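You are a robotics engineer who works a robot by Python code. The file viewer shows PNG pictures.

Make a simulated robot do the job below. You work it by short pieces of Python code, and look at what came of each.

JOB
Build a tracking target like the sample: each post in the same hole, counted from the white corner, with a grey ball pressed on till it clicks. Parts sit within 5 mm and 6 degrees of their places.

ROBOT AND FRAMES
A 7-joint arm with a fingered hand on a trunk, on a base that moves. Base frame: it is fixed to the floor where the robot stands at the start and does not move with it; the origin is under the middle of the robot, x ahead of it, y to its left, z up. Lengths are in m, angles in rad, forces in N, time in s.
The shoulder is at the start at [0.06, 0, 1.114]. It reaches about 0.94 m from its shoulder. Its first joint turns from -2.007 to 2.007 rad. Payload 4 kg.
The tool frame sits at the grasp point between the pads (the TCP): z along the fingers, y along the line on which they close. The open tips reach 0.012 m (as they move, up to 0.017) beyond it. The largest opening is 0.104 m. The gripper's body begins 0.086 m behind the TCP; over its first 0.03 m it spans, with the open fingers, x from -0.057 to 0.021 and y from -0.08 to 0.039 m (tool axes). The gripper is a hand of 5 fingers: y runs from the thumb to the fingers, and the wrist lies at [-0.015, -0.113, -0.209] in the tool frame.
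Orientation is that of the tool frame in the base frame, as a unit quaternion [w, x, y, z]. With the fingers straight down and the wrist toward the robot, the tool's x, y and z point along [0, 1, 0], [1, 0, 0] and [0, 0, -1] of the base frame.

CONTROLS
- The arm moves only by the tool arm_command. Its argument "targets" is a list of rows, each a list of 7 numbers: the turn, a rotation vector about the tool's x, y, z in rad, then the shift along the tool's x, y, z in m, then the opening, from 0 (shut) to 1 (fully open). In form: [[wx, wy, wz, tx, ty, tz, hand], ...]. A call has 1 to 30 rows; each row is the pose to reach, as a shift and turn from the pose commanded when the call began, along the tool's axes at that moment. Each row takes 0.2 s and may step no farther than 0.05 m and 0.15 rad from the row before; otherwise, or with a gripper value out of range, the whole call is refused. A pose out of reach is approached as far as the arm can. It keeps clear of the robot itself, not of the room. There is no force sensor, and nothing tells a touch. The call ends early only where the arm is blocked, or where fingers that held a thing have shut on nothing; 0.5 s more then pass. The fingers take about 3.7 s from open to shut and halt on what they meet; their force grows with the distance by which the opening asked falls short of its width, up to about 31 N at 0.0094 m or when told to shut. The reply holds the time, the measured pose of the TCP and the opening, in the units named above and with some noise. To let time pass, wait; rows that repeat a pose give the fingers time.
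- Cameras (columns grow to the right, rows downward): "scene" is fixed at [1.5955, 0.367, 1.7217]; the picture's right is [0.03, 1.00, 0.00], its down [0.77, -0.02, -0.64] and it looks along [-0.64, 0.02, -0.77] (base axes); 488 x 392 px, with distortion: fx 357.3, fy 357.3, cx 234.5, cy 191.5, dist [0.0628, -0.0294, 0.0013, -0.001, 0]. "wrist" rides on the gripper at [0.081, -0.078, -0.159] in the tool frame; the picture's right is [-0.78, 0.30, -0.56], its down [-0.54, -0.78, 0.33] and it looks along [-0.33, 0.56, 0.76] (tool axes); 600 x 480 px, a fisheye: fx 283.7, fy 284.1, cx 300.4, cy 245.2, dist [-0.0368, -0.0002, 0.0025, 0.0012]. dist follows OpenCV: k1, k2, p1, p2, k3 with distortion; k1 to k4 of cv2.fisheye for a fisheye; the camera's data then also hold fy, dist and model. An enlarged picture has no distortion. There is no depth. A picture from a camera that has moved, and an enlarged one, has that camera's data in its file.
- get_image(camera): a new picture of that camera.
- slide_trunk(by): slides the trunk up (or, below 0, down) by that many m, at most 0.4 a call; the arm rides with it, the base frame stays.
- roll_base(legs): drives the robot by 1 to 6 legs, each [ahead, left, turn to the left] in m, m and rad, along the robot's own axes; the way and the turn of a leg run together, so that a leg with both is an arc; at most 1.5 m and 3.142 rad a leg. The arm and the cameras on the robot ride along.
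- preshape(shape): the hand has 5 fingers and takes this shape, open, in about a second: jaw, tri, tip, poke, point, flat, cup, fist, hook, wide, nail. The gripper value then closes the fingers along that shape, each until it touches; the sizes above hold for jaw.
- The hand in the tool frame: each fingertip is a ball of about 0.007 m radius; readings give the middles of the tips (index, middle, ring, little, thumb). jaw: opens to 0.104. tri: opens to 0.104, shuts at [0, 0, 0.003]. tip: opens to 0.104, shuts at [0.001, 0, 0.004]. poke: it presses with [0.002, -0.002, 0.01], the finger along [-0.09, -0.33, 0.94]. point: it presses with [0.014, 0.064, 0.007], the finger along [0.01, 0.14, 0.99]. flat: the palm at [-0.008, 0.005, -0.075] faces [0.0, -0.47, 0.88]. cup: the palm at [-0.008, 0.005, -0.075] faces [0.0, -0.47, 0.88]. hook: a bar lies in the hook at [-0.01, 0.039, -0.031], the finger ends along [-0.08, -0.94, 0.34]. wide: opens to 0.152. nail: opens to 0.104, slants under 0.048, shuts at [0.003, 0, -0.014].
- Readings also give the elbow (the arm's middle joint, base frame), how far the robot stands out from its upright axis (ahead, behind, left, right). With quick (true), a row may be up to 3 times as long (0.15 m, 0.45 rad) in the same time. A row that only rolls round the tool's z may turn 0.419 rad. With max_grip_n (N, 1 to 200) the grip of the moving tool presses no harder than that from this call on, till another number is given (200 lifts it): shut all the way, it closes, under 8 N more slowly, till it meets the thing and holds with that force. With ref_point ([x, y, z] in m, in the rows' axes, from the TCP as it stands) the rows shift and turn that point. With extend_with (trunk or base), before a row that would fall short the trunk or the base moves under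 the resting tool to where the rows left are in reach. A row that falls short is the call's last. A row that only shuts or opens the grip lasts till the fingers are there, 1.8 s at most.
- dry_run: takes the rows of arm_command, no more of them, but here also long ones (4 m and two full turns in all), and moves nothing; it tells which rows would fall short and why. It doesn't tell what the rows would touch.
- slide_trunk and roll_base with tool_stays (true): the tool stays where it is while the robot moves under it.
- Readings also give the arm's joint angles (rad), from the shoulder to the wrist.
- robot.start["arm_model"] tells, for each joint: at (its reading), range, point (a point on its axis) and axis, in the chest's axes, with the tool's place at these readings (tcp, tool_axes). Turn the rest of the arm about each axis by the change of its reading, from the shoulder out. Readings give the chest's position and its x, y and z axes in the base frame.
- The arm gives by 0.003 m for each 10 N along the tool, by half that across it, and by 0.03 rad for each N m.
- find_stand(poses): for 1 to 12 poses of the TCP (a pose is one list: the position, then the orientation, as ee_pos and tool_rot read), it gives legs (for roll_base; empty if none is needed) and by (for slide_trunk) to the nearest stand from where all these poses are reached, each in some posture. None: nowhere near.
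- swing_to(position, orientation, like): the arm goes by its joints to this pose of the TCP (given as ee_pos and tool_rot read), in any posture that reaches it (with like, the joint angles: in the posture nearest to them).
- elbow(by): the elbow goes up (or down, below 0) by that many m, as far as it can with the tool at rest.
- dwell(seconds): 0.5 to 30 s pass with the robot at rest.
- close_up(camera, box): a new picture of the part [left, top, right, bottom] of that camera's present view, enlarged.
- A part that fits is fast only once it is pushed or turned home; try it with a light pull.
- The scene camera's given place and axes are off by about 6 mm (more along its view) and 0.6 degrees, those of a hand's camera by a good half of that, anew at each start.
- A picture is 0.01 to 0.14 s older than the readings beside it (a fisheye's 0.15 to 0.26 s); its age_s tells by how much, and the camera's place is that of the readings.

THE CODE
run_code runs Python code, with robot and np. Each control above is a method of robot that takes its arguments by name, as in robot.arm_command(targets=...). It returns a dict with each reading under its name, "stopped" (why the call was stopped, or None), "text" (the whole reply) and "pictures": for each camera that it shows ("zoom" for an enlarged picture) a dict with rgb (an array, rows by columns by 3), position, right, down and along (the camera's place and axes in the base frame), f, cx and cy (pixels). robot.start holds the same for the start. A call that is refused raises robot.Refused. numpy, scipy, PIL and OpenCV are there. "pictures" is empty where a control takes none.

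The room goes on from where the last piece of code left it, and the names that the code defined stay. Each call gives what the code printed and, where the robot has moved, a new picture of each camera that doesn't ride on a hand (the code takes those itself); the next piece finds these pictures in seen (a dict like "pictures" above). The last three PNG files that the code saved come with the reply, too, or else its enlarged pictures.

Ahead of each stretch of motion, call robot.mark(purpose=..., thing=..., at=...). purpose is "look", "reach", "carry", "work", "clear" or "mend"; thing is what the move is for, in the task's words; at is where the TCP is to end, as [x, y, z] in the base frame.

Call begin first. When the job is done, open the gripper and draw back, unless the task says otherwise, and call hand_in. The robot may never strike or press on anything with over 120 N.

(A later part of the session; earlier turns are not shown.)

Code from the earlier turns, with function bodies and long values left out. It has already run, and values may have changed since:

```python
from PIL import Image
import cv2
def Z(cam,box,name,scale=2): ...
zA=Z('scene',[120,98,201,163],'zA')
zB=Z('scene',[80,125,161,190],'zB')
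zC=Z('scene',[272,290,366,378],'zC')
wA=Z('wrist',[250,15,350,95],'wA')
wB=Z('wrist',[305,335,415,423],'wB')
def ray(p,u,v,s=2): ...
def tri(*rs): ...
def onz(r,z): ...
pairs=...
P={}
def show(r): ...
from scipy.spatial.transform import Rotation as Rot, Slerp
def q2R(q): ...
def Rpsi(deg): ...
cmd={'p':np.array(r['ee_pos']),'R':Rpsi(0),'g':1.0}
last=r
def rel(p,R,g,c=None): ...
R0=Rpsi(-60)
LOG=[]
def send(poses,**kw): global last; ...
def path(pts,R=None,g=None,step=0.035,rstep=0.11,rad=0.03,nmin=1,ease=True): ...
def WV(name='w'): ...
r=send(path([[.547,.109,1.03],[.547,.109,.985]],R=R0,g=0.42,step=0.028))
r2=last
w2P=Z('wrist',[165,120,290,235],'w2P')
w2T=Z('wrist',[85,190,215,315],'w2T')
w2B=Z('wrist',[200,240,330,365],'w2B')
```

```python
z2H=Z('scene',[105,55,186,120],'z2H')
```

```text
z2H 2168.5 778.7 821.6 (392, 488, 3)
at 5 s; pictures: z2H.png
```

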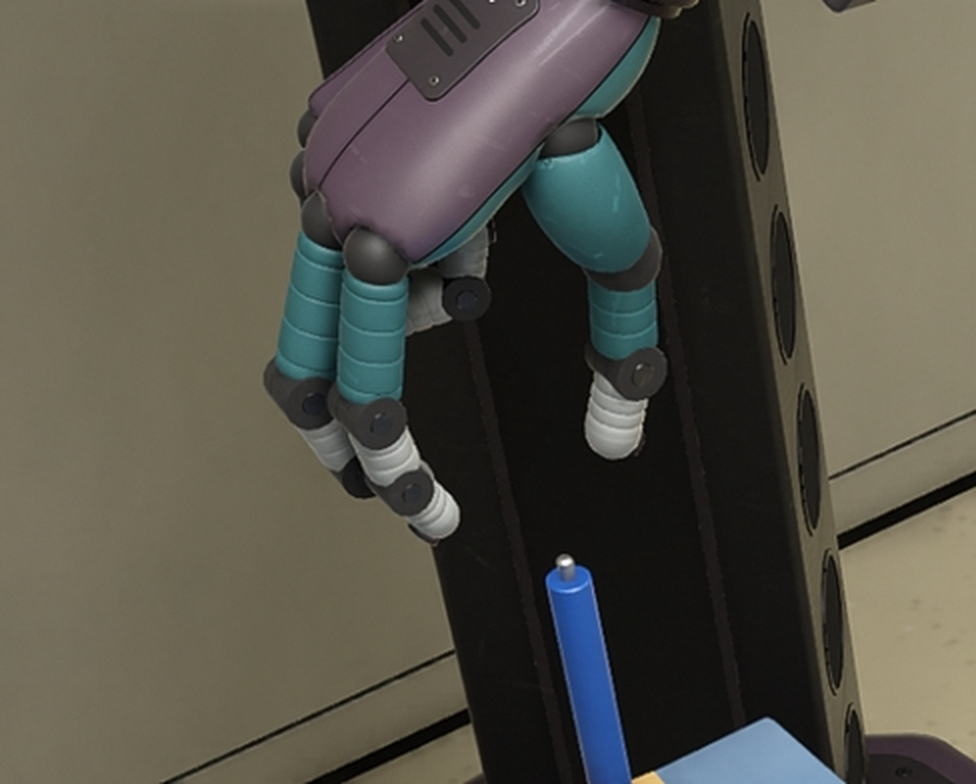

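```python
from scipy.optimize import least_squares
from scipy.ndimage import map_coordinates, gaussian_filter
def CR(p):
    M=np.c_[p['right'],p['down'],p['along']]; U,_,Vt=np.linalg.svd(M); return U@Vt
def proj(p,X):
    c=(np.atleast_2d(X)-p['position'])@CR(p); return np.c_[p['f']*c[:,0]/c[:,2]+p['cx'],p['f']*c[:,1]/c[:,2]+p['cy']]
def dirs(p,uv):
    uv=np.atleast_2d(uv); d=np.c_[(uv[:,0]-p['cx'])/p['f'],(uv[:,1]-p['cy'])/p['f'],np.ones(len(uv))]; return d/np.linalg.norm(d,axis=1)[:,None]
def bp(p,uv,z):
    d=dirs(p,uv)@CR(p).T; o=p['position']; return o+d*((z-o[2])/d[:,2])[:,None]
def px(u,v,s=2): return np.array([(u+.5)/s-.5,(v+.5)/s-.5])
def circfit(Q):
    f=lambda x:np.linalg.norm(Q[:,:2]-x[:2],axis=1)-x[2]
    s=least_squares(f,[*Q[:,:2].mean(0),.006],loss='cauchy',f_scale=1e-4); return s.x,np.median(abs(f(s.x)))
def ring(p,uv,z):
    g=p['rgb'].astype(float).mean(2); C=bp(p,uv,z)[0]
    for it in range(3):
        Q=[]; rr=np.linspace(.0066,.0105,60)
        for a in np.linspace(0,2*np.pi,60,endpoint=False):
            X=C+np.outer(rr,[np.cos(a),np.sin(a),0]); q=proj(p,X); v=map_coordinates(g,[q[:,1],q[:,0]],order=3,mode='nearest') if 0 else map_coordinates(g,[q[:,1],q[:,0]],order=1,mode='nearest')
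            i0=np.argmax(v[:30]); th=(v[i0]+v[-8:].mean())/2
            if v[i0]-v[-8:].mean()<50: continue
            k=i0+np.argmax(v[i0:]<th); t=(v[k-1]-th)/(v[k-1]-v[k]); Q.append(X[k-1]+t*(X[k]-X[k-1]))
        if len(Q)<20: return None
        x,e=circfit(np.array(Q)); C=np.array([x[0],x[1],z])
    return proj(p,C)[0],x[2],e,len(Q)
def ball(p,uv,rpx,arc=None,w=.15):
    im=gaussian_filter(p['rgb'].astype(float),(.6,.6,0)); d0=dirs(p,uv)[0]; ang=rpx/p['f']*d0[2]
    for it in range(3):
        e1=np.cross([0,1,0],d0); e1/=np.linalg.norm(e1); e2=np.cross(d0,e1); D=[]
        for a in (np.linspace(0,2*np.pi,90,endpoint=False) if arc is None else np.radians(np.linspace(*arc,70))):
            t=ang*np.linspace(1-w,1+w,61); d=np.outer(np.cos(t),d0)+np.outer(np.sin(t),np.cos(a)*e1+np.sin(a)*e2)
            q=d[:,:2]/d[:,2:]*p['f']+[p['cx'],p['cy']]
            v=np.array([map_coordinates(im[...,c],[q[:,1],q[:,0]],order=1,mode='nearest') for c in range(3)])
            gr=gaussian_filter(np.linalg.norm(np.gradient(v,axis=1),axis=0),2); D.append(d[np.argmax(gr)])
        D=np.array(D)
        def f(x):
            c=d0+x[0]*e1+x[1]*e2; c/=np.linalg.norm(c); return np.arccos(D@c)-x[2]
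        s=least_squares(f,[0,0,ang],loss='cauchy',f_scale=.3/p['f']); res=np.median(abs(f(s.x)))*p['f']; d0=d0+s.x[0]*e1+s.x[1]*e2; d0/=np.linalg.norm(d0); ang=s.x[2]
    return d0[:2]/d0[2]*p['f']+[p['cx'],p['cy']],ang,res
OBS=[]  # view,name,dir(cam),sigma(rad)
VIEW={'s':zA,'w0':wA,'w2':w2P}
def add(view,name,p,uv,sig): OBS.append((view,name,dirs(p,uv)[0],sig/p['f']))
def grid(view,p,pre,c4,z,skip=()):
    H=cv2.getPerspectiveTransform(np.float32([[0,0],[3,0],[3,2],[0,2]]),np.float32([px(*c) for c in c4])); rs=[]
    for i in range(4):
        for j in range(3):
            if (i,j) in skip: continue
            q=H@[i,j,1]; o=ring(p,q[:2]/q[2],z)
            if o: add(view,(pre,i,j),p,o[0],.15); rs.append((round(o[1]*1e3,2),round(o[2]*1e3,2)))
    print(view,pre,np.array(rs).T)
grid('s',zB,'h',[(639,380),(449,232),(277,338),(466,492)],.846)
grid('w2',w2P,'h',[(400,671),(950,900),(1000,620),(496,375)],.846)
grid('s',zC,'S',[(672,417),(415,159),(263,299),(520,574)],.861,skip=[(0,0),(2,0),(0,1),(3,2),(3,1)])
grid('w0',wA,'S',[(468,619),(532,831),(679,903),(614,699)],.861,skip=[(2,0),(0,1),(3,2),(1,1)])
for v,n,p,u,rp in [('s','b1',zA,(299,400),21),('s','b2',zA,(438,434),21),('s','b3',zA,(423,547),22),('w0','b1',wB,(675,346),30),('w2','b1',w2B,(333,263),47),('w2','b2',w2T,(1019,718),38),('w2','b3',w2T,(858,465),38)]:
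    o=ball(p,px(*u),rp); print(v,n,o[0]*2+.5,'r mm',o[1]*np.linalg.norm(P[n]-p['position'])*1e3,o[2]); add(v,n,p,o[0],.3)
man=[('s','tipB',zA,386,45),('s','tipR',zA,513,314),('s','tipY',zA,597,341),('w0','tipB',wB,941,516),('w2','tipB',w2B,618,563),('w2','tipR',w2T,941,800),('w2','tipY',w2T,488,516),
('s','t1',zA,476,257),('s','t2',zA,765,577),('s','t3',zA,437,730),('s','t4',zA,158,390),('w0','t1',wB,412,692),('w2','t1',w2B,359,1016),('w2','t4',w2B,640,262),('w2','t2',w2T,106,772),('w2','t3',w2T,606,189),
('s','peg1',zA,364,512),('s','peg2',zA,457,623),('w2','peg1',w2T,1051,564),('w2','peg2',w2T,717,392),
('s','pc',zB,468,153),('w0','pc',wB,913,402),('w2','pc',w2P,1063,1081)]
for v,n,p,a,b in man: add(v,n,p,px(a,b),.7)
for k in ('s_ballB','s_ballR','s_ballY'):
    for v,(p,a,b) in zip(('s','w0'),pairs[k]):
        o=ball(p,px(a,b),25 if v=='s' else 20.5); print(k,v,o[0]*2+.5,o[1]*np.linalg.norm(P[k]-p['position'])*1e3,o[2]); add(v,k,p,o[0],.3)
Rt=q2R(r2['tool_rot']); FIX={n:np.array(r2['ee_pos'])+Rt@np.array(r2['fingertips'][i]) for n,i in(('fI',0),('fM',1),('fT',4))}
for n in FIX: print(n,proj(w2B,FIX[n])*2+.5,proj(z2H,FIX[n])*2+.5)
```

```text
s h [[7.95 7.94 7.94 7.95 7.96 7.95 7.95 7.96 7.94 7.94 7.95 7.96]
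 [0.04 0.04 0.04 0.04 0.04 0.03 0.03 0.04 0.04 0.04 0.05 0.03]]
w2 h [[8.   8.   8.01 8.   8.01 8.01 8.   8.02 8.02 8.01 8.02 8.03]
 [0.01 0.01 0.02 0.01 0.02 0.02 0.01 0.02 0.03 0.02 0.02 0.02]]
s S [[7.82 7.81 7.82 7.82 7.81 7.83 7.8 ]
 [0.02 0.03 0.02 0.03 0.03 0.02 0.04]]
w0 S [[8.18 8.28 8.16 8.26 8.2  8.2  8.14 8.18]
 [0.13 0.17 0.1  0.19 0.15 0.16 0.12 0.14]]
s b1 [298.2179 399.5007] r mm 12.493966929338663 0.23254981610372522
s b2 [436.6437 433.4295] r mm 12.200962131687769 0.2977472539074146
s b3 [423.037  546.3261] r mm 12.45131168926713 0.2912380395053289
w0 b1 [674.1312 345.0086] r mm 12.661796464203311 0.1282011654140808
w2 b1 [333.7257 261.9558] r mm 12.710123599258816 0.19077385584141796
w2 b2 [1020.269   717.6718] r mm 12.717876983910694 0.17046743865300637
w2 b3 [859.701 464.178] r mm 12.668737369477189 0.16523823540197066
s_ballB s [329.7514 124.4059] 12.31309291797156 0.23279299683499396
s_ballB w0 [912.8063 546.6468] 12.436855210228089 0.07854548401545636
s_ballR s [541.4796 158.2663] 12.287601480998793 0.31249626704846656
s_ballR w0 [611.5086 578.423 ] 12.461605214009861 0.08189927436184387
s_ballY s [677.4446 379.2888] 12.264636587184125 0.2559842343402116
s_ballY w0 [697.1709 380.713 ] 12.399572016851403 0.07710984645333654
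fI [[913.9701 162.0878]] [[458.1569 512.2067]]
fM [[1068.5403  257.6887]] [[433.5088 478.1371]]
fT [[774.2265 852.27  ]] [[639.9081 426.6765]]
at 5 s; pictures: none, as the robot has not moved
```

```python
for v,n,p,u,rp,arc in [('w2','fI',w2B,(890,160),35,(50,210)),('w2','fM',w2B,(1052,260),36,(30,160)),('s','fI',z2H,(437,516),11,(-40,90)),('s','fT',z2H,(612,432),13,(50,190))]:
    o=ball(p,px(*u),rp,arc,w=.2); print(v,n,o[0]*2+.5,o[1]*np.linalg.norm(FIX[n]-p['position'])*1e3,o[2])
    OBS.append((v,n,dirs(p,o[0])[0],0.0006/np.linalg.norm(FIX[n]-p['position'])))
def solve(verbose=True,pitch_sig=1e-5,ps=.0004,rs=.002):
    views=[v for v in VIEW if v!='s']
    names=sorted({n for _,n,_,_ in OBS if isinstance(n,str) and n not in FIX})
    X0=[tri(*[(VIEW[v]['position'],CR(VIEW[v])@d) for v,m,d,_ in OBS if m==n])[0] for n in names]
    x0=np.r_[np.zeros(12),[.7095,.0453,.846,np.radians(226)],[1.329,.62,.861,np.radians(218)],.03,np.zeros(6*len(views)),np.ravel(X0)]
    CRs={v:CR(VIEW[v]) for v in VIEW}
    def unpack(x):
        cams={'s':(VIEW['s']['position']+CRs['s']@x[0:3],CRs['s']@Rot.from_rotvec(x[3:6]).as_matrix())}
        for k,v in enumerate(views):
            e=x[21+6*k:27+6*k]; cams[v]=(VIEW[v]['position']+CRs[v]@x[6:9]+e[:3],Rot.from_rotvec(e[3:]).as_matrix()@CRs[v]@Rot.from_rotvec(x[9:12]).as_matrix())
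        pts=dict(zip(names,x[21+6*len(views):].reshape(-1,3))); pts.update(FIX)
        for pre,g in(('h',x[12:16]),('S',x[16:20])):
            a=np.array([np.cos(g[3]),np.sin(g[3]),0]); b=np.array([-a[1],a[0],0])
            for i in range(4):
                for j in range(3): pts[(pre,i,j)]=g[:3]+x[20]*(i*a+j*b)
        return cams,pts
    def f(x):
        cams,pts=unpack(x); out=[]
        for v,n,d,s in OBS:
            o,Rc=cams[v]; c=Rc.T@(pts[n]-o); out.append((c/np.linalg.norm(c)-d)/s)
        return np.r_[np.ravel(out),x[0:3]/[.004,.004,.008],x[3:6]/.007,x[6:9]/.0025,x[9:12]/.004,(x[20]-.03)/pitch_sig,x[21:21+6*len(views)]/np.tile([ps]*3+[rs]*3,len(views))]
    s=least_squares(f,x0,x_scale=1e-3,loss='soft_l1',f_scale=2); cams,pts=unpack(s.x); x=s.x
    if verbose:
        print('cost',s.cost,'scene',x[:6]*1e3,'wrist',x[6:12]*1e3,'pitch',x[20]); print('plate',x[12:15],np.degrees(x[15]),'sample',x[16:19])
        for k,v in enumerate(views): print(v,x[21+6*k:27+6*k]*1e3)
        rr=np.linalg.norm(f(x)[:3*len(OBS)].reshape(-1,3),axis=1); print('big',[(o[0],o[1],round(e,1)) for o,e in zip(OBS,rr) if e>2.5])
        sd=np.sqrt(np.diag(np.linalg.inv(s.jac.T@s.jac)))[21+6*len(views):].reshape(-1,3)
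        for n,e in zip(names,sd): print(n,pts[n],e*1e3)
    return x,cams,pts
_=solve(pitch_sig=1e-3)
XS,CAM,PT=solve()
```

```text
w2 fI [893.2212 155.1938] 6.793733210611283 0.226880266736572
w2 fM [1050.1217  256.9243] 7.026687641056664 0.24486647333197065
s fI [435.723  514.1092] 6.436588559935519 0.07195803844647296
s fT [612.1244 430.9665] 7.634535064347583 0.16776650728208226
cost 14.686345539501195 scene [ -2.5159  -1.5489 -10.1789  -1.8927   8.847    0.0351] wrist [ 2.5938  0.4832  0.9238  0.885  -4.1495 -4.4909] pitch 0.030101397009505856
plate [0.71   0.0519 0.8465] 225.8738763469162 sample [1.3335 0.6266 0.8584]
w0 [ 0.0568 -0.0577  0.3035 -0.2507 -0.3415  1.3815]
w2 [-0.0205  0.0309 -0.2898  1.1442  0.0747 -0.1336]
big []
b1 [0.5909 0.0778 0.8564] [0.459  0.4905 0.7084]
b2 [0.6077 0.1217 0.8567] [0.4716 0.4996 0.7206]
b3 [0.6567 0.1224 0.8565] [0.5607 0.5499 0.7095]
pc [ 0.6119 -0.0135  0.8461] [0.5919 0.7288 0.8378]
peg1 [0.6305 0.1003 0.8466] [0.5602 0.5865 0.8747]
peg2 [0.6791 0.1328 0.8468] [0.6571 0.628  0.8457]
s_ballB [1.2996 0.5236 0.9772] [2.633  1.8382 0.9818]
s_ballR [1.2861 0.5895 0.9168] [2.6582 1.9341 1.0466]
s_ballY [1.3521 0.6031 0.947 ] [2.8694 2.0467 1.0612]
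t1 [0.5081 0.1211 0.8428] [0.4537 0.491  0.805 ]
t2 [0.6581 0.2212 0.843 ] [0.6474 0.6633 0.8685]
t3 [0.719  0.1301 0.8432] [0.7582 0.6965 0.8391]
t4 [0.5693 0.0296 0.8427] [0.5296 0.631  0.9073]
tipB [0.5496 0.1161 0.9549] [0.4143 0.481  0.6685]
tipR [0.5983 0.1486 0.8944] [0.4877 0.5321 0.8188]
tipY [0.6469 0.181  0.9246] [0.5822 0.5851 0.7284]
cost 15.265335256059362 scene [-2.8718 -2.8924 -6.1723 -1.9887  8.5103 -0.3569] wrist [ 2.7219  0.6868  1.5832  0.8692 -4.0994 -4.737 ] pitch 0.030001150566928356
plate [0.7095 0.0521 0.8469] 225.90171334415658 sample [1.3307 0.6253 0.859 ]
w0 [ 0.0779 -0.1666  0.2917 -0.4927 -0.3068  1.0332]
w2 [ 0.0549  0.093  -0.2926  1.2409 -0.1186  0.1967]
big []
b1 [0.5907 0.0779 0.8569] [0.4364 0.4863 0.5846]
b2 [0.6074 0.1217 0.8571] [0.4184 0.5064 0.5985]
b3 [0.6563 0.1224 0.8569] [0.4215 0.5581 0.5845]
pc [ 0.6117 -0.0131  0.8466] [0.5652 0.6229 0.7048]
peg1 [0.6302 0.1004 0.8471] [0.486  0.5906 0.7599]
peg2 [0.6786 0.1327 0.8473] [0.4853 0.6355 0.7275]
s_ballB [1.297  0.5227 0.9774] [1.0323 1.6328 0.9549]
s_ballR [1.2835 0.5883 0.9173] [1.118  1.6132 0.9622]
s_ballY [1.3493 0.6019 0.9473] [1.1506 1.7354 1.0132]
t1 [0.5082 0.121  0.8432] [0.4524 0.4874 0.7333]
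t2 [0.6576 0.2208 0.8435] [0.4938 0.5999 0.7487]
t3 [0.7184 0.1301 0.8437] [0.507  0.7047 0.7142]
t4 [0.5692 0.0298 0.8431] [0.5281 0.5871 0.7911]
tipB [0.5496 0.1161 0.955 ] [0.4148 0.4867 0.6597]
tipR [0.5981 0.1485 0.8948] [0.4437 0.528  0.7649]
tipY [0.6465 0.1808 0.9249] [0.4498 0.5622 0.7017]
at 5 s; pictures: none, as the robot has not moved
```

```python
def off(): return np.array(last['ee_pos'])-cmd['p']
OFF=off()
def cal(p):
    q=dict(p); Rc=CR(p); k=0 if np.allclose(p['position'],zA['position']) else 6
    q['position']=p['position']+Rc@XS[k:k+3]; Rn=Rc@Rot.from_rotvec(XS[k+3:k+6]).as_matrix(); q['right'],q['down'],q['along']=Rn.T; return q
T=np.array([*PT['tipB'][:2],.908])
robot.mark(purpose='reach',thing='blue post',at=T.tolist())
r=send(path([T+[0,0,.058]-OFF,T-OFF],g=0.30,step=.014))
w3=WV(); r3=last
w3B=Z('wrist',[210,240,340,365],'w3B')
z3H=Z('scene',[112,78,193,143],'z3H')
```

```text
t 6.6 stopped None cmd [0.5508 0.1171 0.9052] ee [0.5482, 0.1162, 0.9053] d(mm) [-2.5894 -0.8691  0.1   ] rot err [0.0014 0.0024 0.0003] w 0.0328
   tips [[0.0093, 0.0227, 0.0028], [-0.0084, 0.0234, 0.0046], [0.0003, -0.0227, 0.0034]] q [-1.096, 0.967, -0.923, 1.693, 0.119, 0.691, 1.428]
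cam in tool [ 0.0791 -0.0794 -0.1575] [-0.334   0.5549  0.762 ] [-0.776   0.2971 -0.5564]
w3B 1181.9 421.5 32.1 (600, 600, 3)
z3H 2163.0 736.1 683.0 (392, 488, 3)
at 7 s; pictures: scene, w.png, w3B.png, z3H.png
```

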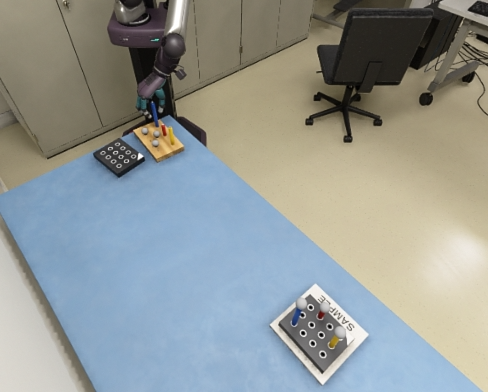

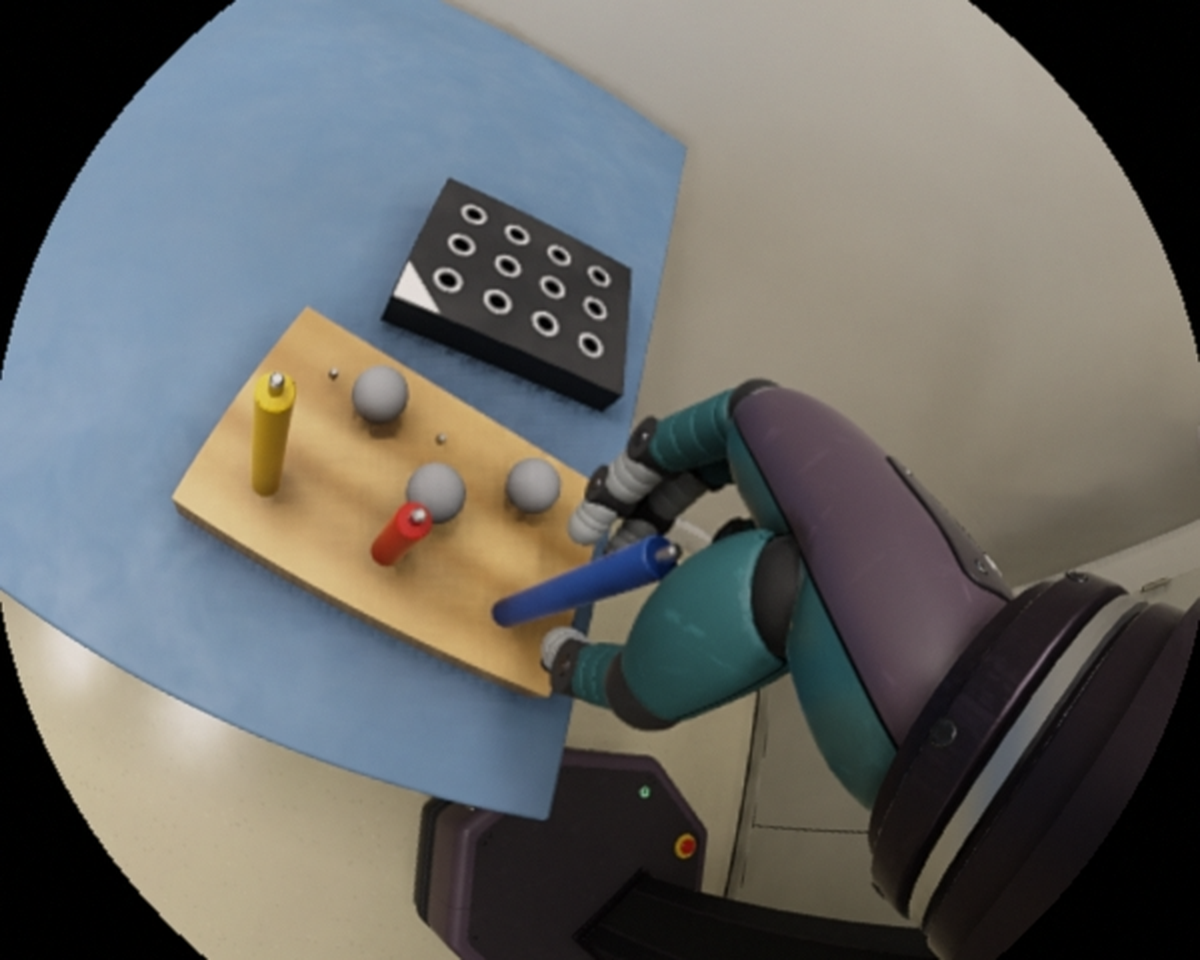

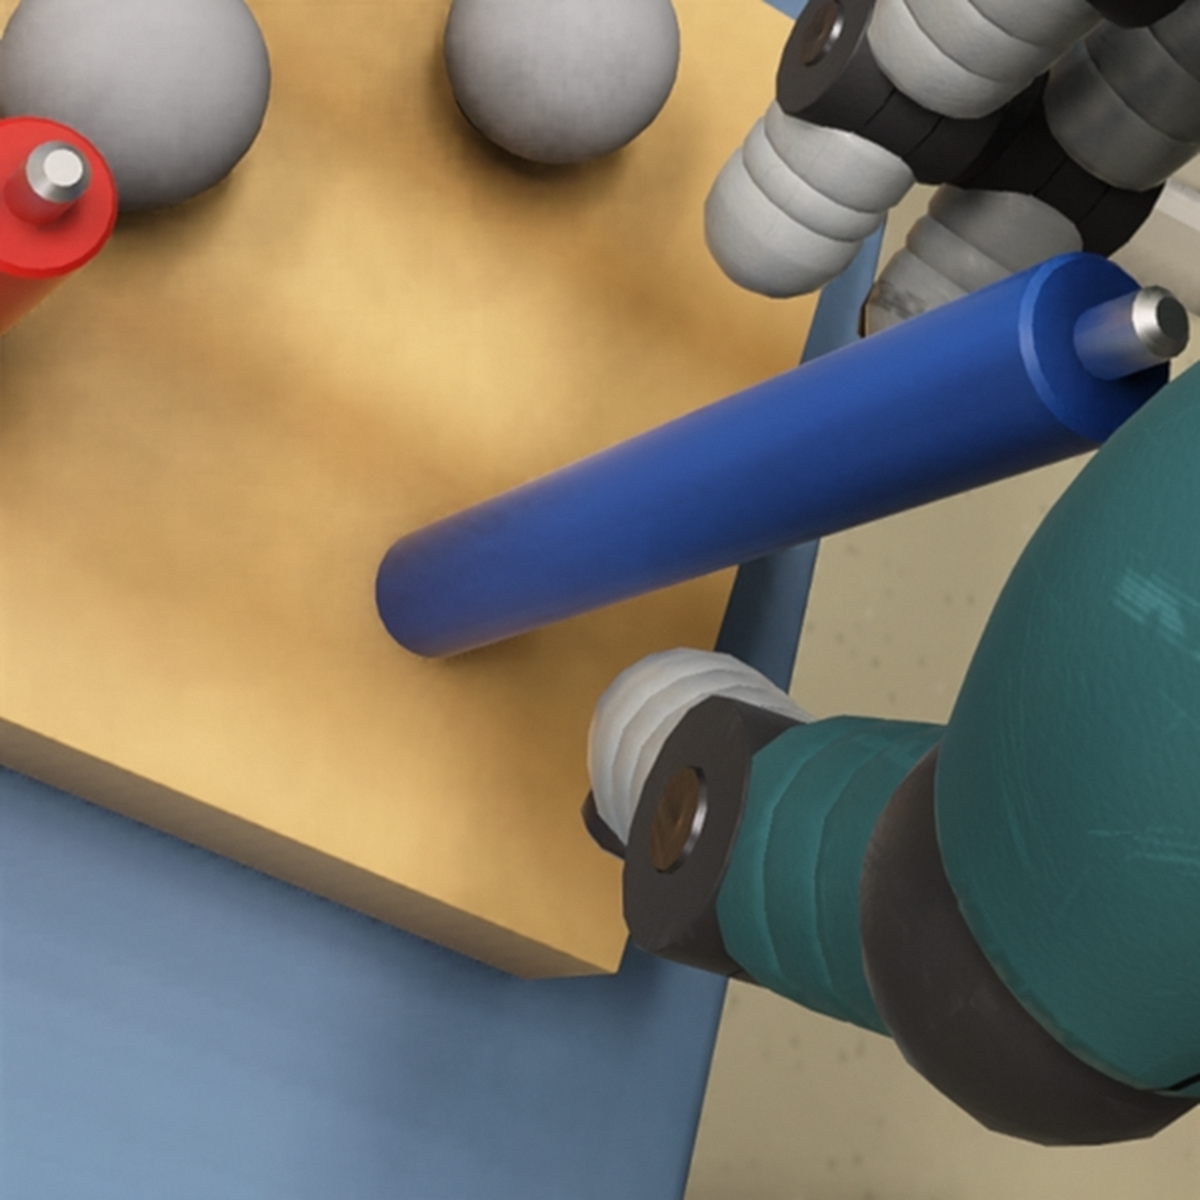

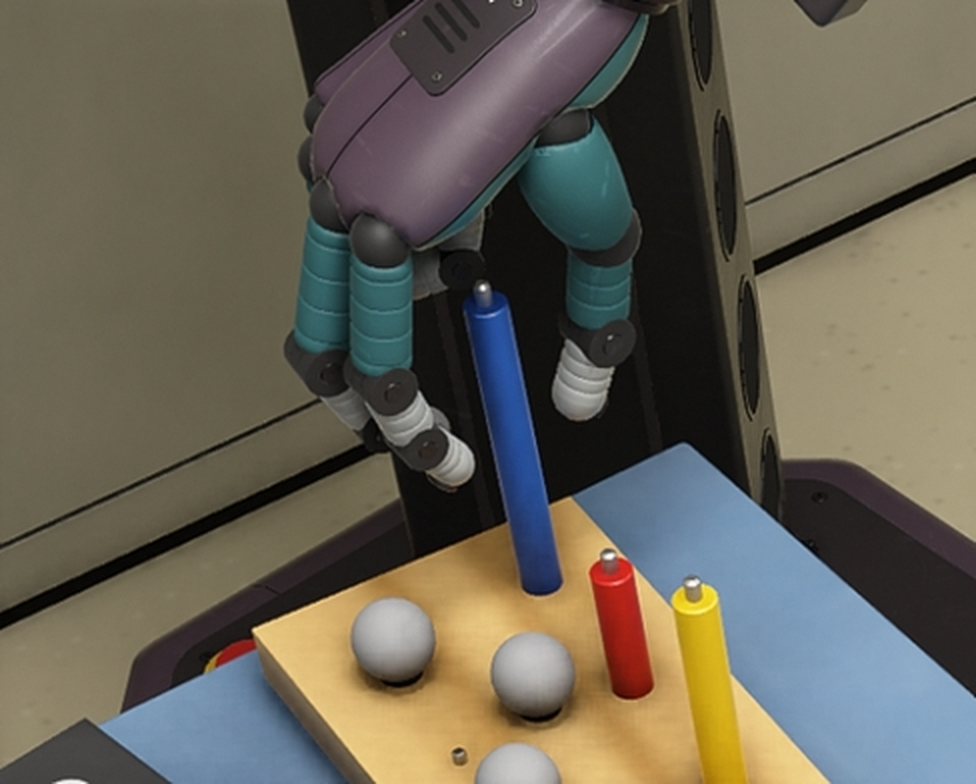

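```python
def Zq(cam,box): return robot.close_up(camera=cam,box=[float(b) for b in box])['pictures']['zoom']
def fproj(p,X):
    c=(np.atleast_2d(X)-p['position'])@CR(p); K=np.array([[p['f'],0,p['cx']],[0,p['fy'],p['cy']],[0,0,1.]])
    if p['model']=='fisheye': return cv2.fisheye.projectPoints(c[None],np.zeros(3),np.zeros(3),K,np.array(p['dist'],float))[0][0]
    return cv2.projectPoints(c,np.zeros(3),np.zeros(3),K,np.array(p['dist'],float))[0][:,0]
def boxof(w,X,m=12,mn=60):
    q=fproj(cal(w),X); lo=q.min(0)-m; hi=q.max(0)+m; c=(lo+hi)/2; h=np.maximum((hi-lo)/2,mn/2); return [*np.maximum(c-h,0).round(),*np.minimum(c+h,w['rgb'].shape[1::-1]).round()]
HN=[('h',i,j) for i in range(4) for j in range(3)]
def auto_rings(view,w,skip=()):
    p=Zq('wrist',boxof(w,[PT[n] for n in HN])); VIEW[view]=p; out=[]
    for n in HN:
        if n[1:] in skip: continue
        o=ring(cal(p),proj(cal(p),PT[n])[0],PT[n][2])
        if o and o[3]>=45 and o[2]<8e-5: add(view,n,p,o[0],.15); out.append(n[1:])
    print(view,'rings',out); return p
def auto_ball(view,w,n,arc=None):
    p=Zq('wrist',boxof(w,[PT[n]],mn=100)); c=cal(p); d=np.linalg.norm(PT[n]-c['position']); uv=proj(c,PT[n])[0]
    o=ball(p,uv,.0125/d*p['f']/dirs(p,uv)[0][2],arc); print(n,o[0]-uv,o[1]*d*1e3,o[2]); add(view,n,p,o[0],.4)
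w3P=auto_rings('w3',w3); auto_ball('w3',w3,'b1'); auto_ball('w3',w3,'b3')
add('w3','tipB',w3B,px(1169,318),.8); add('w3','tipR',w3B,px(63,167),.8); add('w3','t1',w3B,px(616,971),.8)
XS,CAM,PT=solve(ps=.0007)
am=robot.start['arm_model']
def FK(r):
    Rr=np.eye(3); t=np.zeros(3)
    for q,a0,pt,ax in zip(r['joint angles'],am['at'],am['point'],am['axis']):
        ax=np.array(ax)/np.linalg.norm(ax); Rj=Rot.from_rotvec(ax*(q-a0)).as_matrix(); pt=np.array(pt)
        t=t+Rr@(pt-Rj@pt); Rr=Rr@Rj
    A=np.array(r['chest axes']).T
    return np.array(r['chest position'])+A@(Rr@am['tcp']+t)
for q in (robot.start,r2,r3): print(FK(q)-q['ee_pos'],q['chest position'],q['chest axes'],q['trunk travel left (down, up)'])
```

```text
w3 rings [(0, 0), (1, 0), (1, 1), (2, 0), (2, 1), (3, 0)]
b1 [-5.9171 11.3082] 12.410542078771767 0.03398218251315098
b3 [-2.4333 12.5173] 12.429890411926918 0.017861219987821073
cost 18.463644630719607 scene [-3.2666 -2.8532 -6.6268 -2.0007  8.9401 -0.5616] wrist [ 3.2643 -0.1597  0.8148  0.5864 -4.6905 -3.9754] pitch 0.030001584319919547
plate [0.7096 0.0522 0.8469] 225.89949767755783 sample [1.3311 0.6253 0.8594]
w0 [ 0.1263 -0.2926  0.1212 -0.1216  0.0976  0.8987]
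w2 [-0.3565  0.2748 -1.4508  0.7839  0.3442  0.8474]
w3 [ 0.4517 -0.2026  1.3239  0.0017 -0.4269 -0.6193]
big []
b1 [0.5908 0.078  0.8568] [0.4361 0.4888 0.5834]
b2 [0.6075 0.1217 0.8571] [0.4278 0.5065 0.6032]
b3 [0.6563 0.1224 0.8568] [0.4257 0.5539 0.58  ]
pc [ 0.6117 -0.0131  0.8465] [0.5627 0.6224 0.7083]
peg1 [0.6303 0.1004 0.847 ] [0.4898 0.5892 0.764 ]
peg2 [0.6787 0.1328 0.8473] [0.4939 0.6331 0.7316]
s_ballB [1.2973 0.5227 0.9778] [1.1143 1.7408 0.9566]
s_ballR [1.2839 0.5883 0.9178] [1.2169 1.7199 0.9677]
s_ballY [1.3496 0.6018 0.9478] [1.2512 1.8548 1.0162]
t1 [0.5082 0.121  0.8431] [0.4523 0.4973 0.7346]
t2 [0.6577 0.2209 0.8435] [0.526  0.5961 0.7522]
t3 [0.7185 0.1302 0.8436] [0.5136 0.7034 0.7183]
t4 [0.5693 0.0299 0.8431] [0.525  0.5912 0.7956]
tipB [0.5497 0.1161 0.9551] [0.4234 0.4975 0.6392]
tipR [0.5981 0.1485 0.8948] [0.4313 0.52   0.7258]
tipY [0.6465 0.1809 0.9249] [0.4736 0.5614 0.7048]
[-0.002  -0.0012  0.0027] [0.001, 0.0027, 1.1147] [[1.0, 0.0, -0.001], [0.0, 1.0, -0.0022], [0.001, 0.0022, 1.0]] [-0.694, 0.296]
[-0.0014 -0.0016 -0.0008] [0.001, 0.0017, 1.1138] [[1.0, 0.0, -0.0012], [0.0, 1.0, -0.0016], [0.0012, 0.0016, 1.0]] [-0.694, 0.296]
[-0.0025 -0.0024  0.0006] [0.0012, 0.0019, 1.1138] [[1.0, 0.0, -0.0014], [0.0, 1.0, -0.0018], [0.0014, 0.0018, 1.0]] [-0.694, 0.296]
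at 7 s; pictures: 035_zoom.png, 036_zoom.png, 037_zoom.png
```

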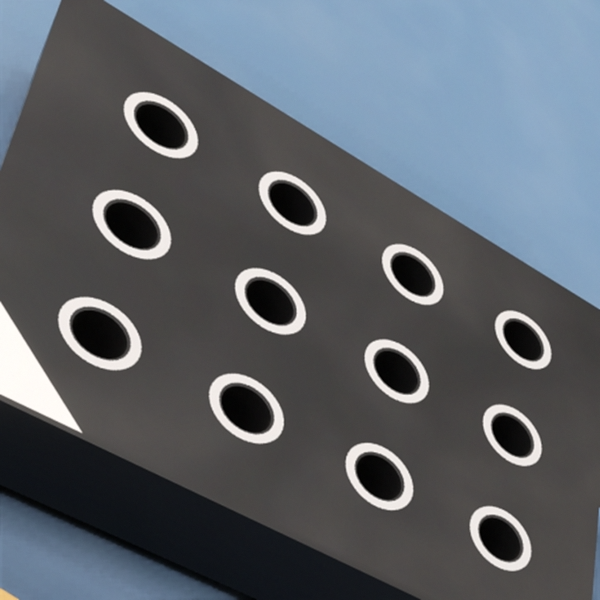

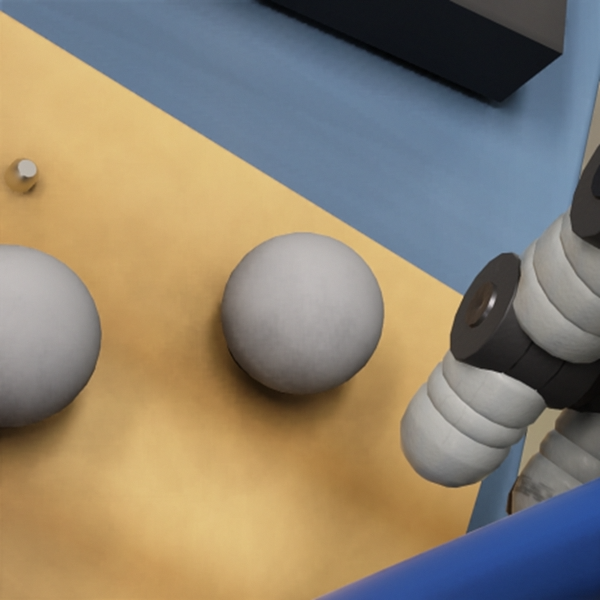

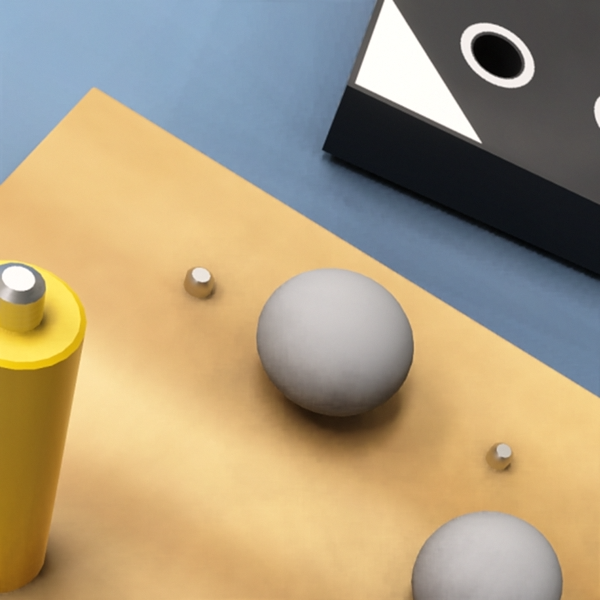

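```python
print('cam move',CAM['w3'][0]-CAM['w2'][0],'cmd move',LOG[1][0]['p']-LOG[0][0]['p'],'rot',Rot.from_matrix(CAM['w3'][1]@CAM['w2'][1].T).as_rotvec())
o,Rc=CAM['w2']; tC=Rc.T@(np.array(r2['ee_pos'])-o); RC=Rc.T@q2R(r2['tool_rot'])
def withcam(p,c):
    q=dict(p); q['position']=c[0]; q['right'],q['down'],q['along']=c[1].T; return q
def tool(c): return c[0]+c[1]@tC, c[1]@RC
tp,tR=tool(CAM['w3']); print('tool',tp,Rot.from_matrix(tR@R0.T).as_rotvec(),'post in tool',tR.T@(np.r_[PT['tipB'][:2],tp[2]]-tp)*1e3)
a=ball(w3B,px(780,222),36,(50,210),w=.2); b=ball(z3H,px(452,464),11,(-40,90),w=.2); c=ball(z3H,px(579,394),13,(50,190),w=.2)
X,e=tri(ray(withcam(w3B,CAM['w3']),*a[0],s=1),ray(withcam(z3H,CAM['s']),*b[0],s=1)); print('index',tR.T@(X-tp),e,r3['fingertips'][0])
print('thumb',tR.T@(onz(ray(withcam(z3H,CAM['s']),*c[0],s=1),tp[2]-.0034)-tp),r3['fingertips'][4])
# post radius, stud radius
cw=withcam(w2B,CAM['w2'])
print(circfit(bp(cw,np.array([px(*u) for u in [(580,506),(644,580),(585,651),(515,575),(533,521),(628,630)]]),.9475)))
print(circfit(bp(cw,np.array([px(*u) for u in [(587,566),(612,538),(638,565),(612,593)]]),.9535)))
```

```text
cam move [ 0.0014  0.0079 -0.0793] cmd move [ 0.0038  0.0081 -0.0798] rot [-0.0013  0.0009 -0.0008]
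tool [0.547  0.1157 0.9086] [ 0.0026  0.0019 -0.0005] post in tool [ 2.5101  1.009  -0.0041]
index [0.0083 0.0227 0.0055] [0.34, 0.34] [0.0093, 0.0227, 0.0028]
thumb [ 0.0013 -0.0224  0.0035] [0.0003, -0.0227, 0.0034]
(array([0.5495, 0.1161, 0.0065]), np.float64(5.017683538481718e-05))
(array([0.5495, 0.1158, 0.0025]), np.float64(4.2442806247845136e-05))
at 7 s; pictures: none, as the robot has not moved
```

```python
def ring2(p,uv,z):
    # coarse centre by the dark hole, then fine edge
    g=p['rgb'].astype(float).mean(2); C=bp(p,uv,z)[0]; best=None
    a=np.linspace(0,2*np.pi,40,endpoint=False); U=np.c_[np.cos(a),np.sin(a),0*a]
    def S(X): q=proj(p,X); return map_coordinates(g,[q[:,1],q[:,0]],order=1,mode='nearest').mean()
    for dx in np.arange(-.006,.0061,.001):
        for dy in np.arange(-.006,.0061,.001):
            c=C+[dx,dy,0]; s=S(c+.0069*U)-.5*S(c+.004*U)-.5*S(c+.0095*U)
            if best is None or s>best[0]: best=(s,c)
    if best[0]<60: return None
    return ring(p,proj(p,best[1])[0],z)
TRK=[]
def locate(w=None,balls=(),skip=(),extra=()):
    w=w or robot.get_image(camera='wrist')['pictures']['wrist']
    p=Zq('wrist',boxof(w,[PT[n] for n in HN],m=16)); c=cal(p); ob=[]
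    for n in HN:
        if n[1:] in skip: continue
        o=ring2(c,proj(c,PT[n])[0],PT[n][2])
        if o and o[3]>=48 and o[2]<8e-5 and abs(o[1]-.008)<3e-4: ob.append((PT[n],dirs(p,o[0])[0],.2/p['f']))
    nr=len(ob)
    for n in balls:
        pb=Zq('wrist',boxof(w,[PT[n]],mn=100)); cb=cal(pb); d=np.linalg.norm(PT[n]-cb['position']); uv=proj(cb,PT[n])[0]
        o=ball(pb,uv,.0125/d*pb['f']/dirs(pb,uv)[0][2],w=.3); o=ball(pb,o[0],.0125/d*pb['f']/dirs(pb,uv)[0][2],w=.08)
        if abs(o[1]*d-.0125)<3e-4 and o[2]<.4: ob.append((PT[n],dirs(pb,o[0])[0],.4/pb['f']))
    ob+=list(extra)
    o0,Rc=c['position'],CR(c)
    def f(x):
        Rn=Rot.from_rotvec(x[3:]).as_matrix()@Rc; out=[]
        for X,d,s in ob:
            v=Rn.T@(X-o0-x[:3]); out.append((v/np.linalg.norm(v)-d)/s)
        return np.r_[np.ravel(out),x[:3]/.002,x[3:]/.003]
    s=least_squares(f,np.zeros(6),x_scale=1e-3,loss='soft_l1'); cam=(o0+s.x[:3],Rot.from_rotvec(s.x[3:]).as_matrix()@Rc)
    tp,tR=tool(cam); TRK.append((cmd['p'].copy(),np.array(last['ee_pos']),tp))
    print('rings',nr,'obs',len(ob),'cost %.1f'%s.cost,'corr',(s.x*1e3).round(1),'| tool',tp,'-cmd',((tp-cmd['p'])*1e3).round(1),'-ee',((tp-last['ee_pos'])*1e3).round(1),'rot',(Rot.from_matrix(tR@cmd['R'].T).as_rotvec()*1e3).round(1))
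    return cam,tp,tR,w
T=np.array([*PT['tipB'][:2],.9086])-R0@[.0002,.0018,0]
r=send(path([cmd['p']+T-tp],g=0.19,nmin=2))
cam,tp,tR,w=locate(WV(),balls=['b1','b3']); print('err',(tp-T)*1e3)
```

```text
t 7.6 stopped None cmd [0.5524 0.1189 0.9052] ee [0.5486, 0.1168, 0.9074] d(mm) [-3.7947 -2.1079  2.2385] rot err [0.0014 0.0024 0.0003] w 0.0197
   tips [[0.0097, 0.0154, 0.0036], [-0.0093, 0.0168, 0.0035], [0.0, -0.0148, 0.0025]] q [-1.093, 0.969, -0.923, 1.684, 0.119, 0.696, 1.426]
cam in tool [ 0.0811 -0.0784 -0.156 ] [-0.3338  0.5557  0.7614] [-0.7769  0.2953 -0.5561]
rings 12 obs 14 cost 0.8 corr [-0.6 -0.6  0.5  1.3  0.1  1.4] | tool [0.549  0.1162 0.9083] -cmd [-3.4 -2.7  3.1] -ee [ 0.4 -0.6  0.9] rot [3.1 0.5 0.4]
err [ 0.3849 -1.4191 -0.3348]
at 8 s; pictures: scene, w.png
```

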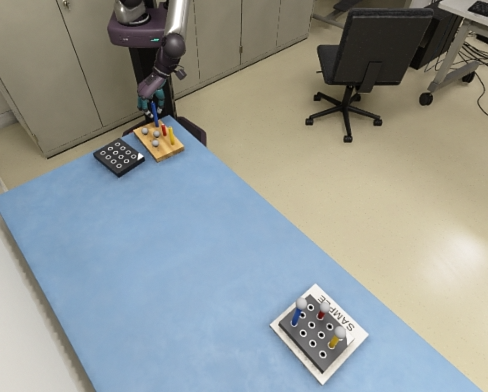

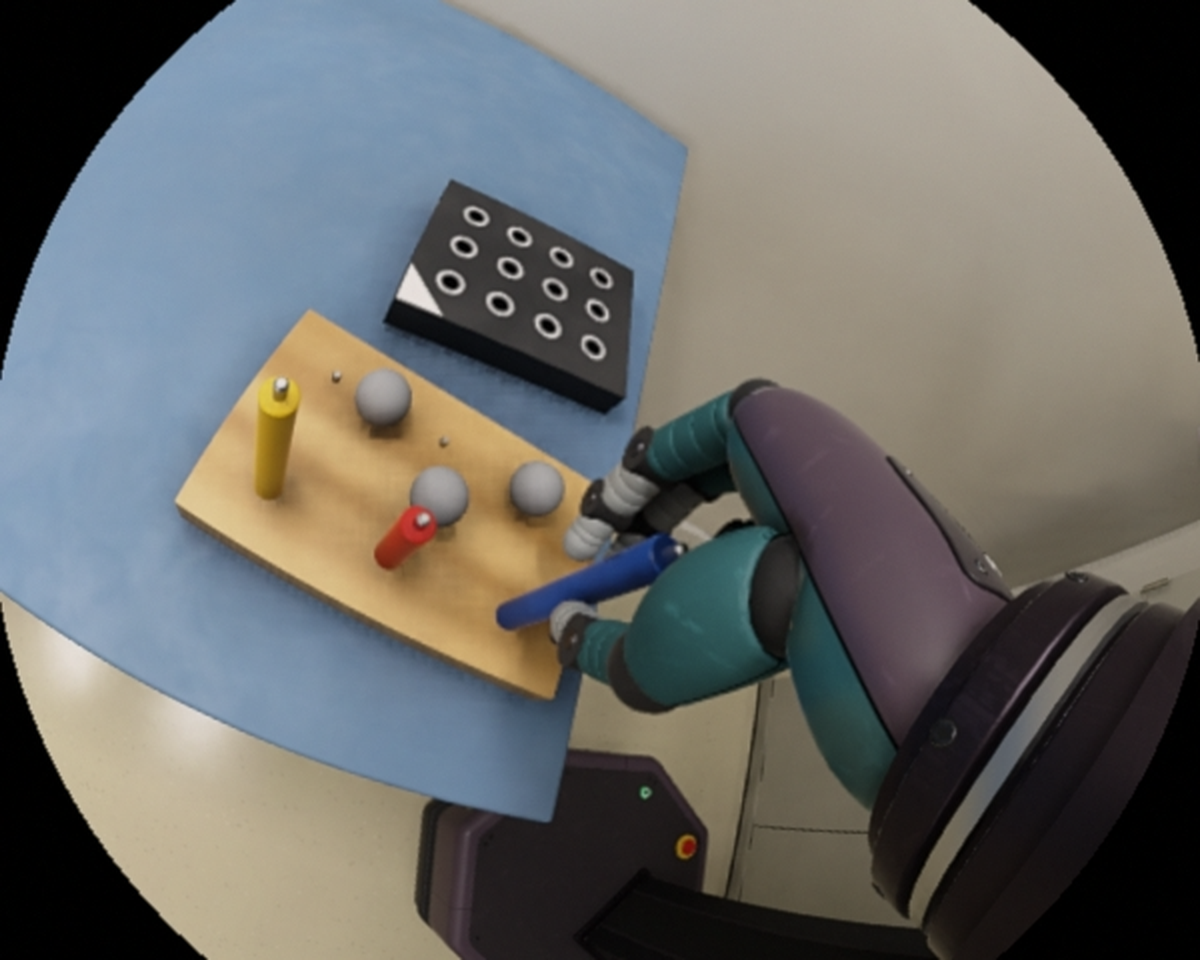

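```python
p1=cmd['p']+[0,.001,0]
r=send([(p1,R0,.16),(p1,R0,0.)],max_grip_n=20)
cam,tp,tR,w=locate(WV(),balls=['b1','b3']); print('err',(tp-T)*1e3)
w4B=Z('wrist',[225,245,345,345],'w4B'); z4H=Z('scene',[112,78,193,143],'z4H'); cam4=cam; tp4,tR4=tp,tR
```

```text
t 9.8 stopped None cmd [0.5524 0.1199 0.9052] ee [0.5501, 0.1189, 0.9064] d(mm) [-2.2947 -1.0079  1.2385] rot err [0.0014 0.0024 0.0003] w 0.0042
   tips [[0.0093, 0.0081, 0.0037], [-0.0095, 0.0089, 0.0047], [0.0005, -0.01, 0.0035]] q [-1.094, 0.97, -0.923, 1.677, 0.119, 0.702, 1.428]
cam in tool [ 0.0799 -0.0779 -0.1582] [-0.3339  0.5555  0.7614] [-0.7768  0.2953 -0.5562]
rings 12 obs 14 cost 3.7 corr [-0.5 -0.7 -0.8  0.7 -0.6  1.8] | tool [0.5498 0.117  0.9083] -cmd [-2.6 -3.   3.1] -ee [-0.3 -1.9  1.9] rot [2.5 0.2 0.8]
err [ 1.2366 -0.6316 -0.3309]
w4B 1322.9 379.5 49.7 (600, 600, 3)
z4H 2163.0 736.1 683.0 (392, 488, 3)
at 10 s; pictures: scene, w.png, w4B.png, z4H.png
```

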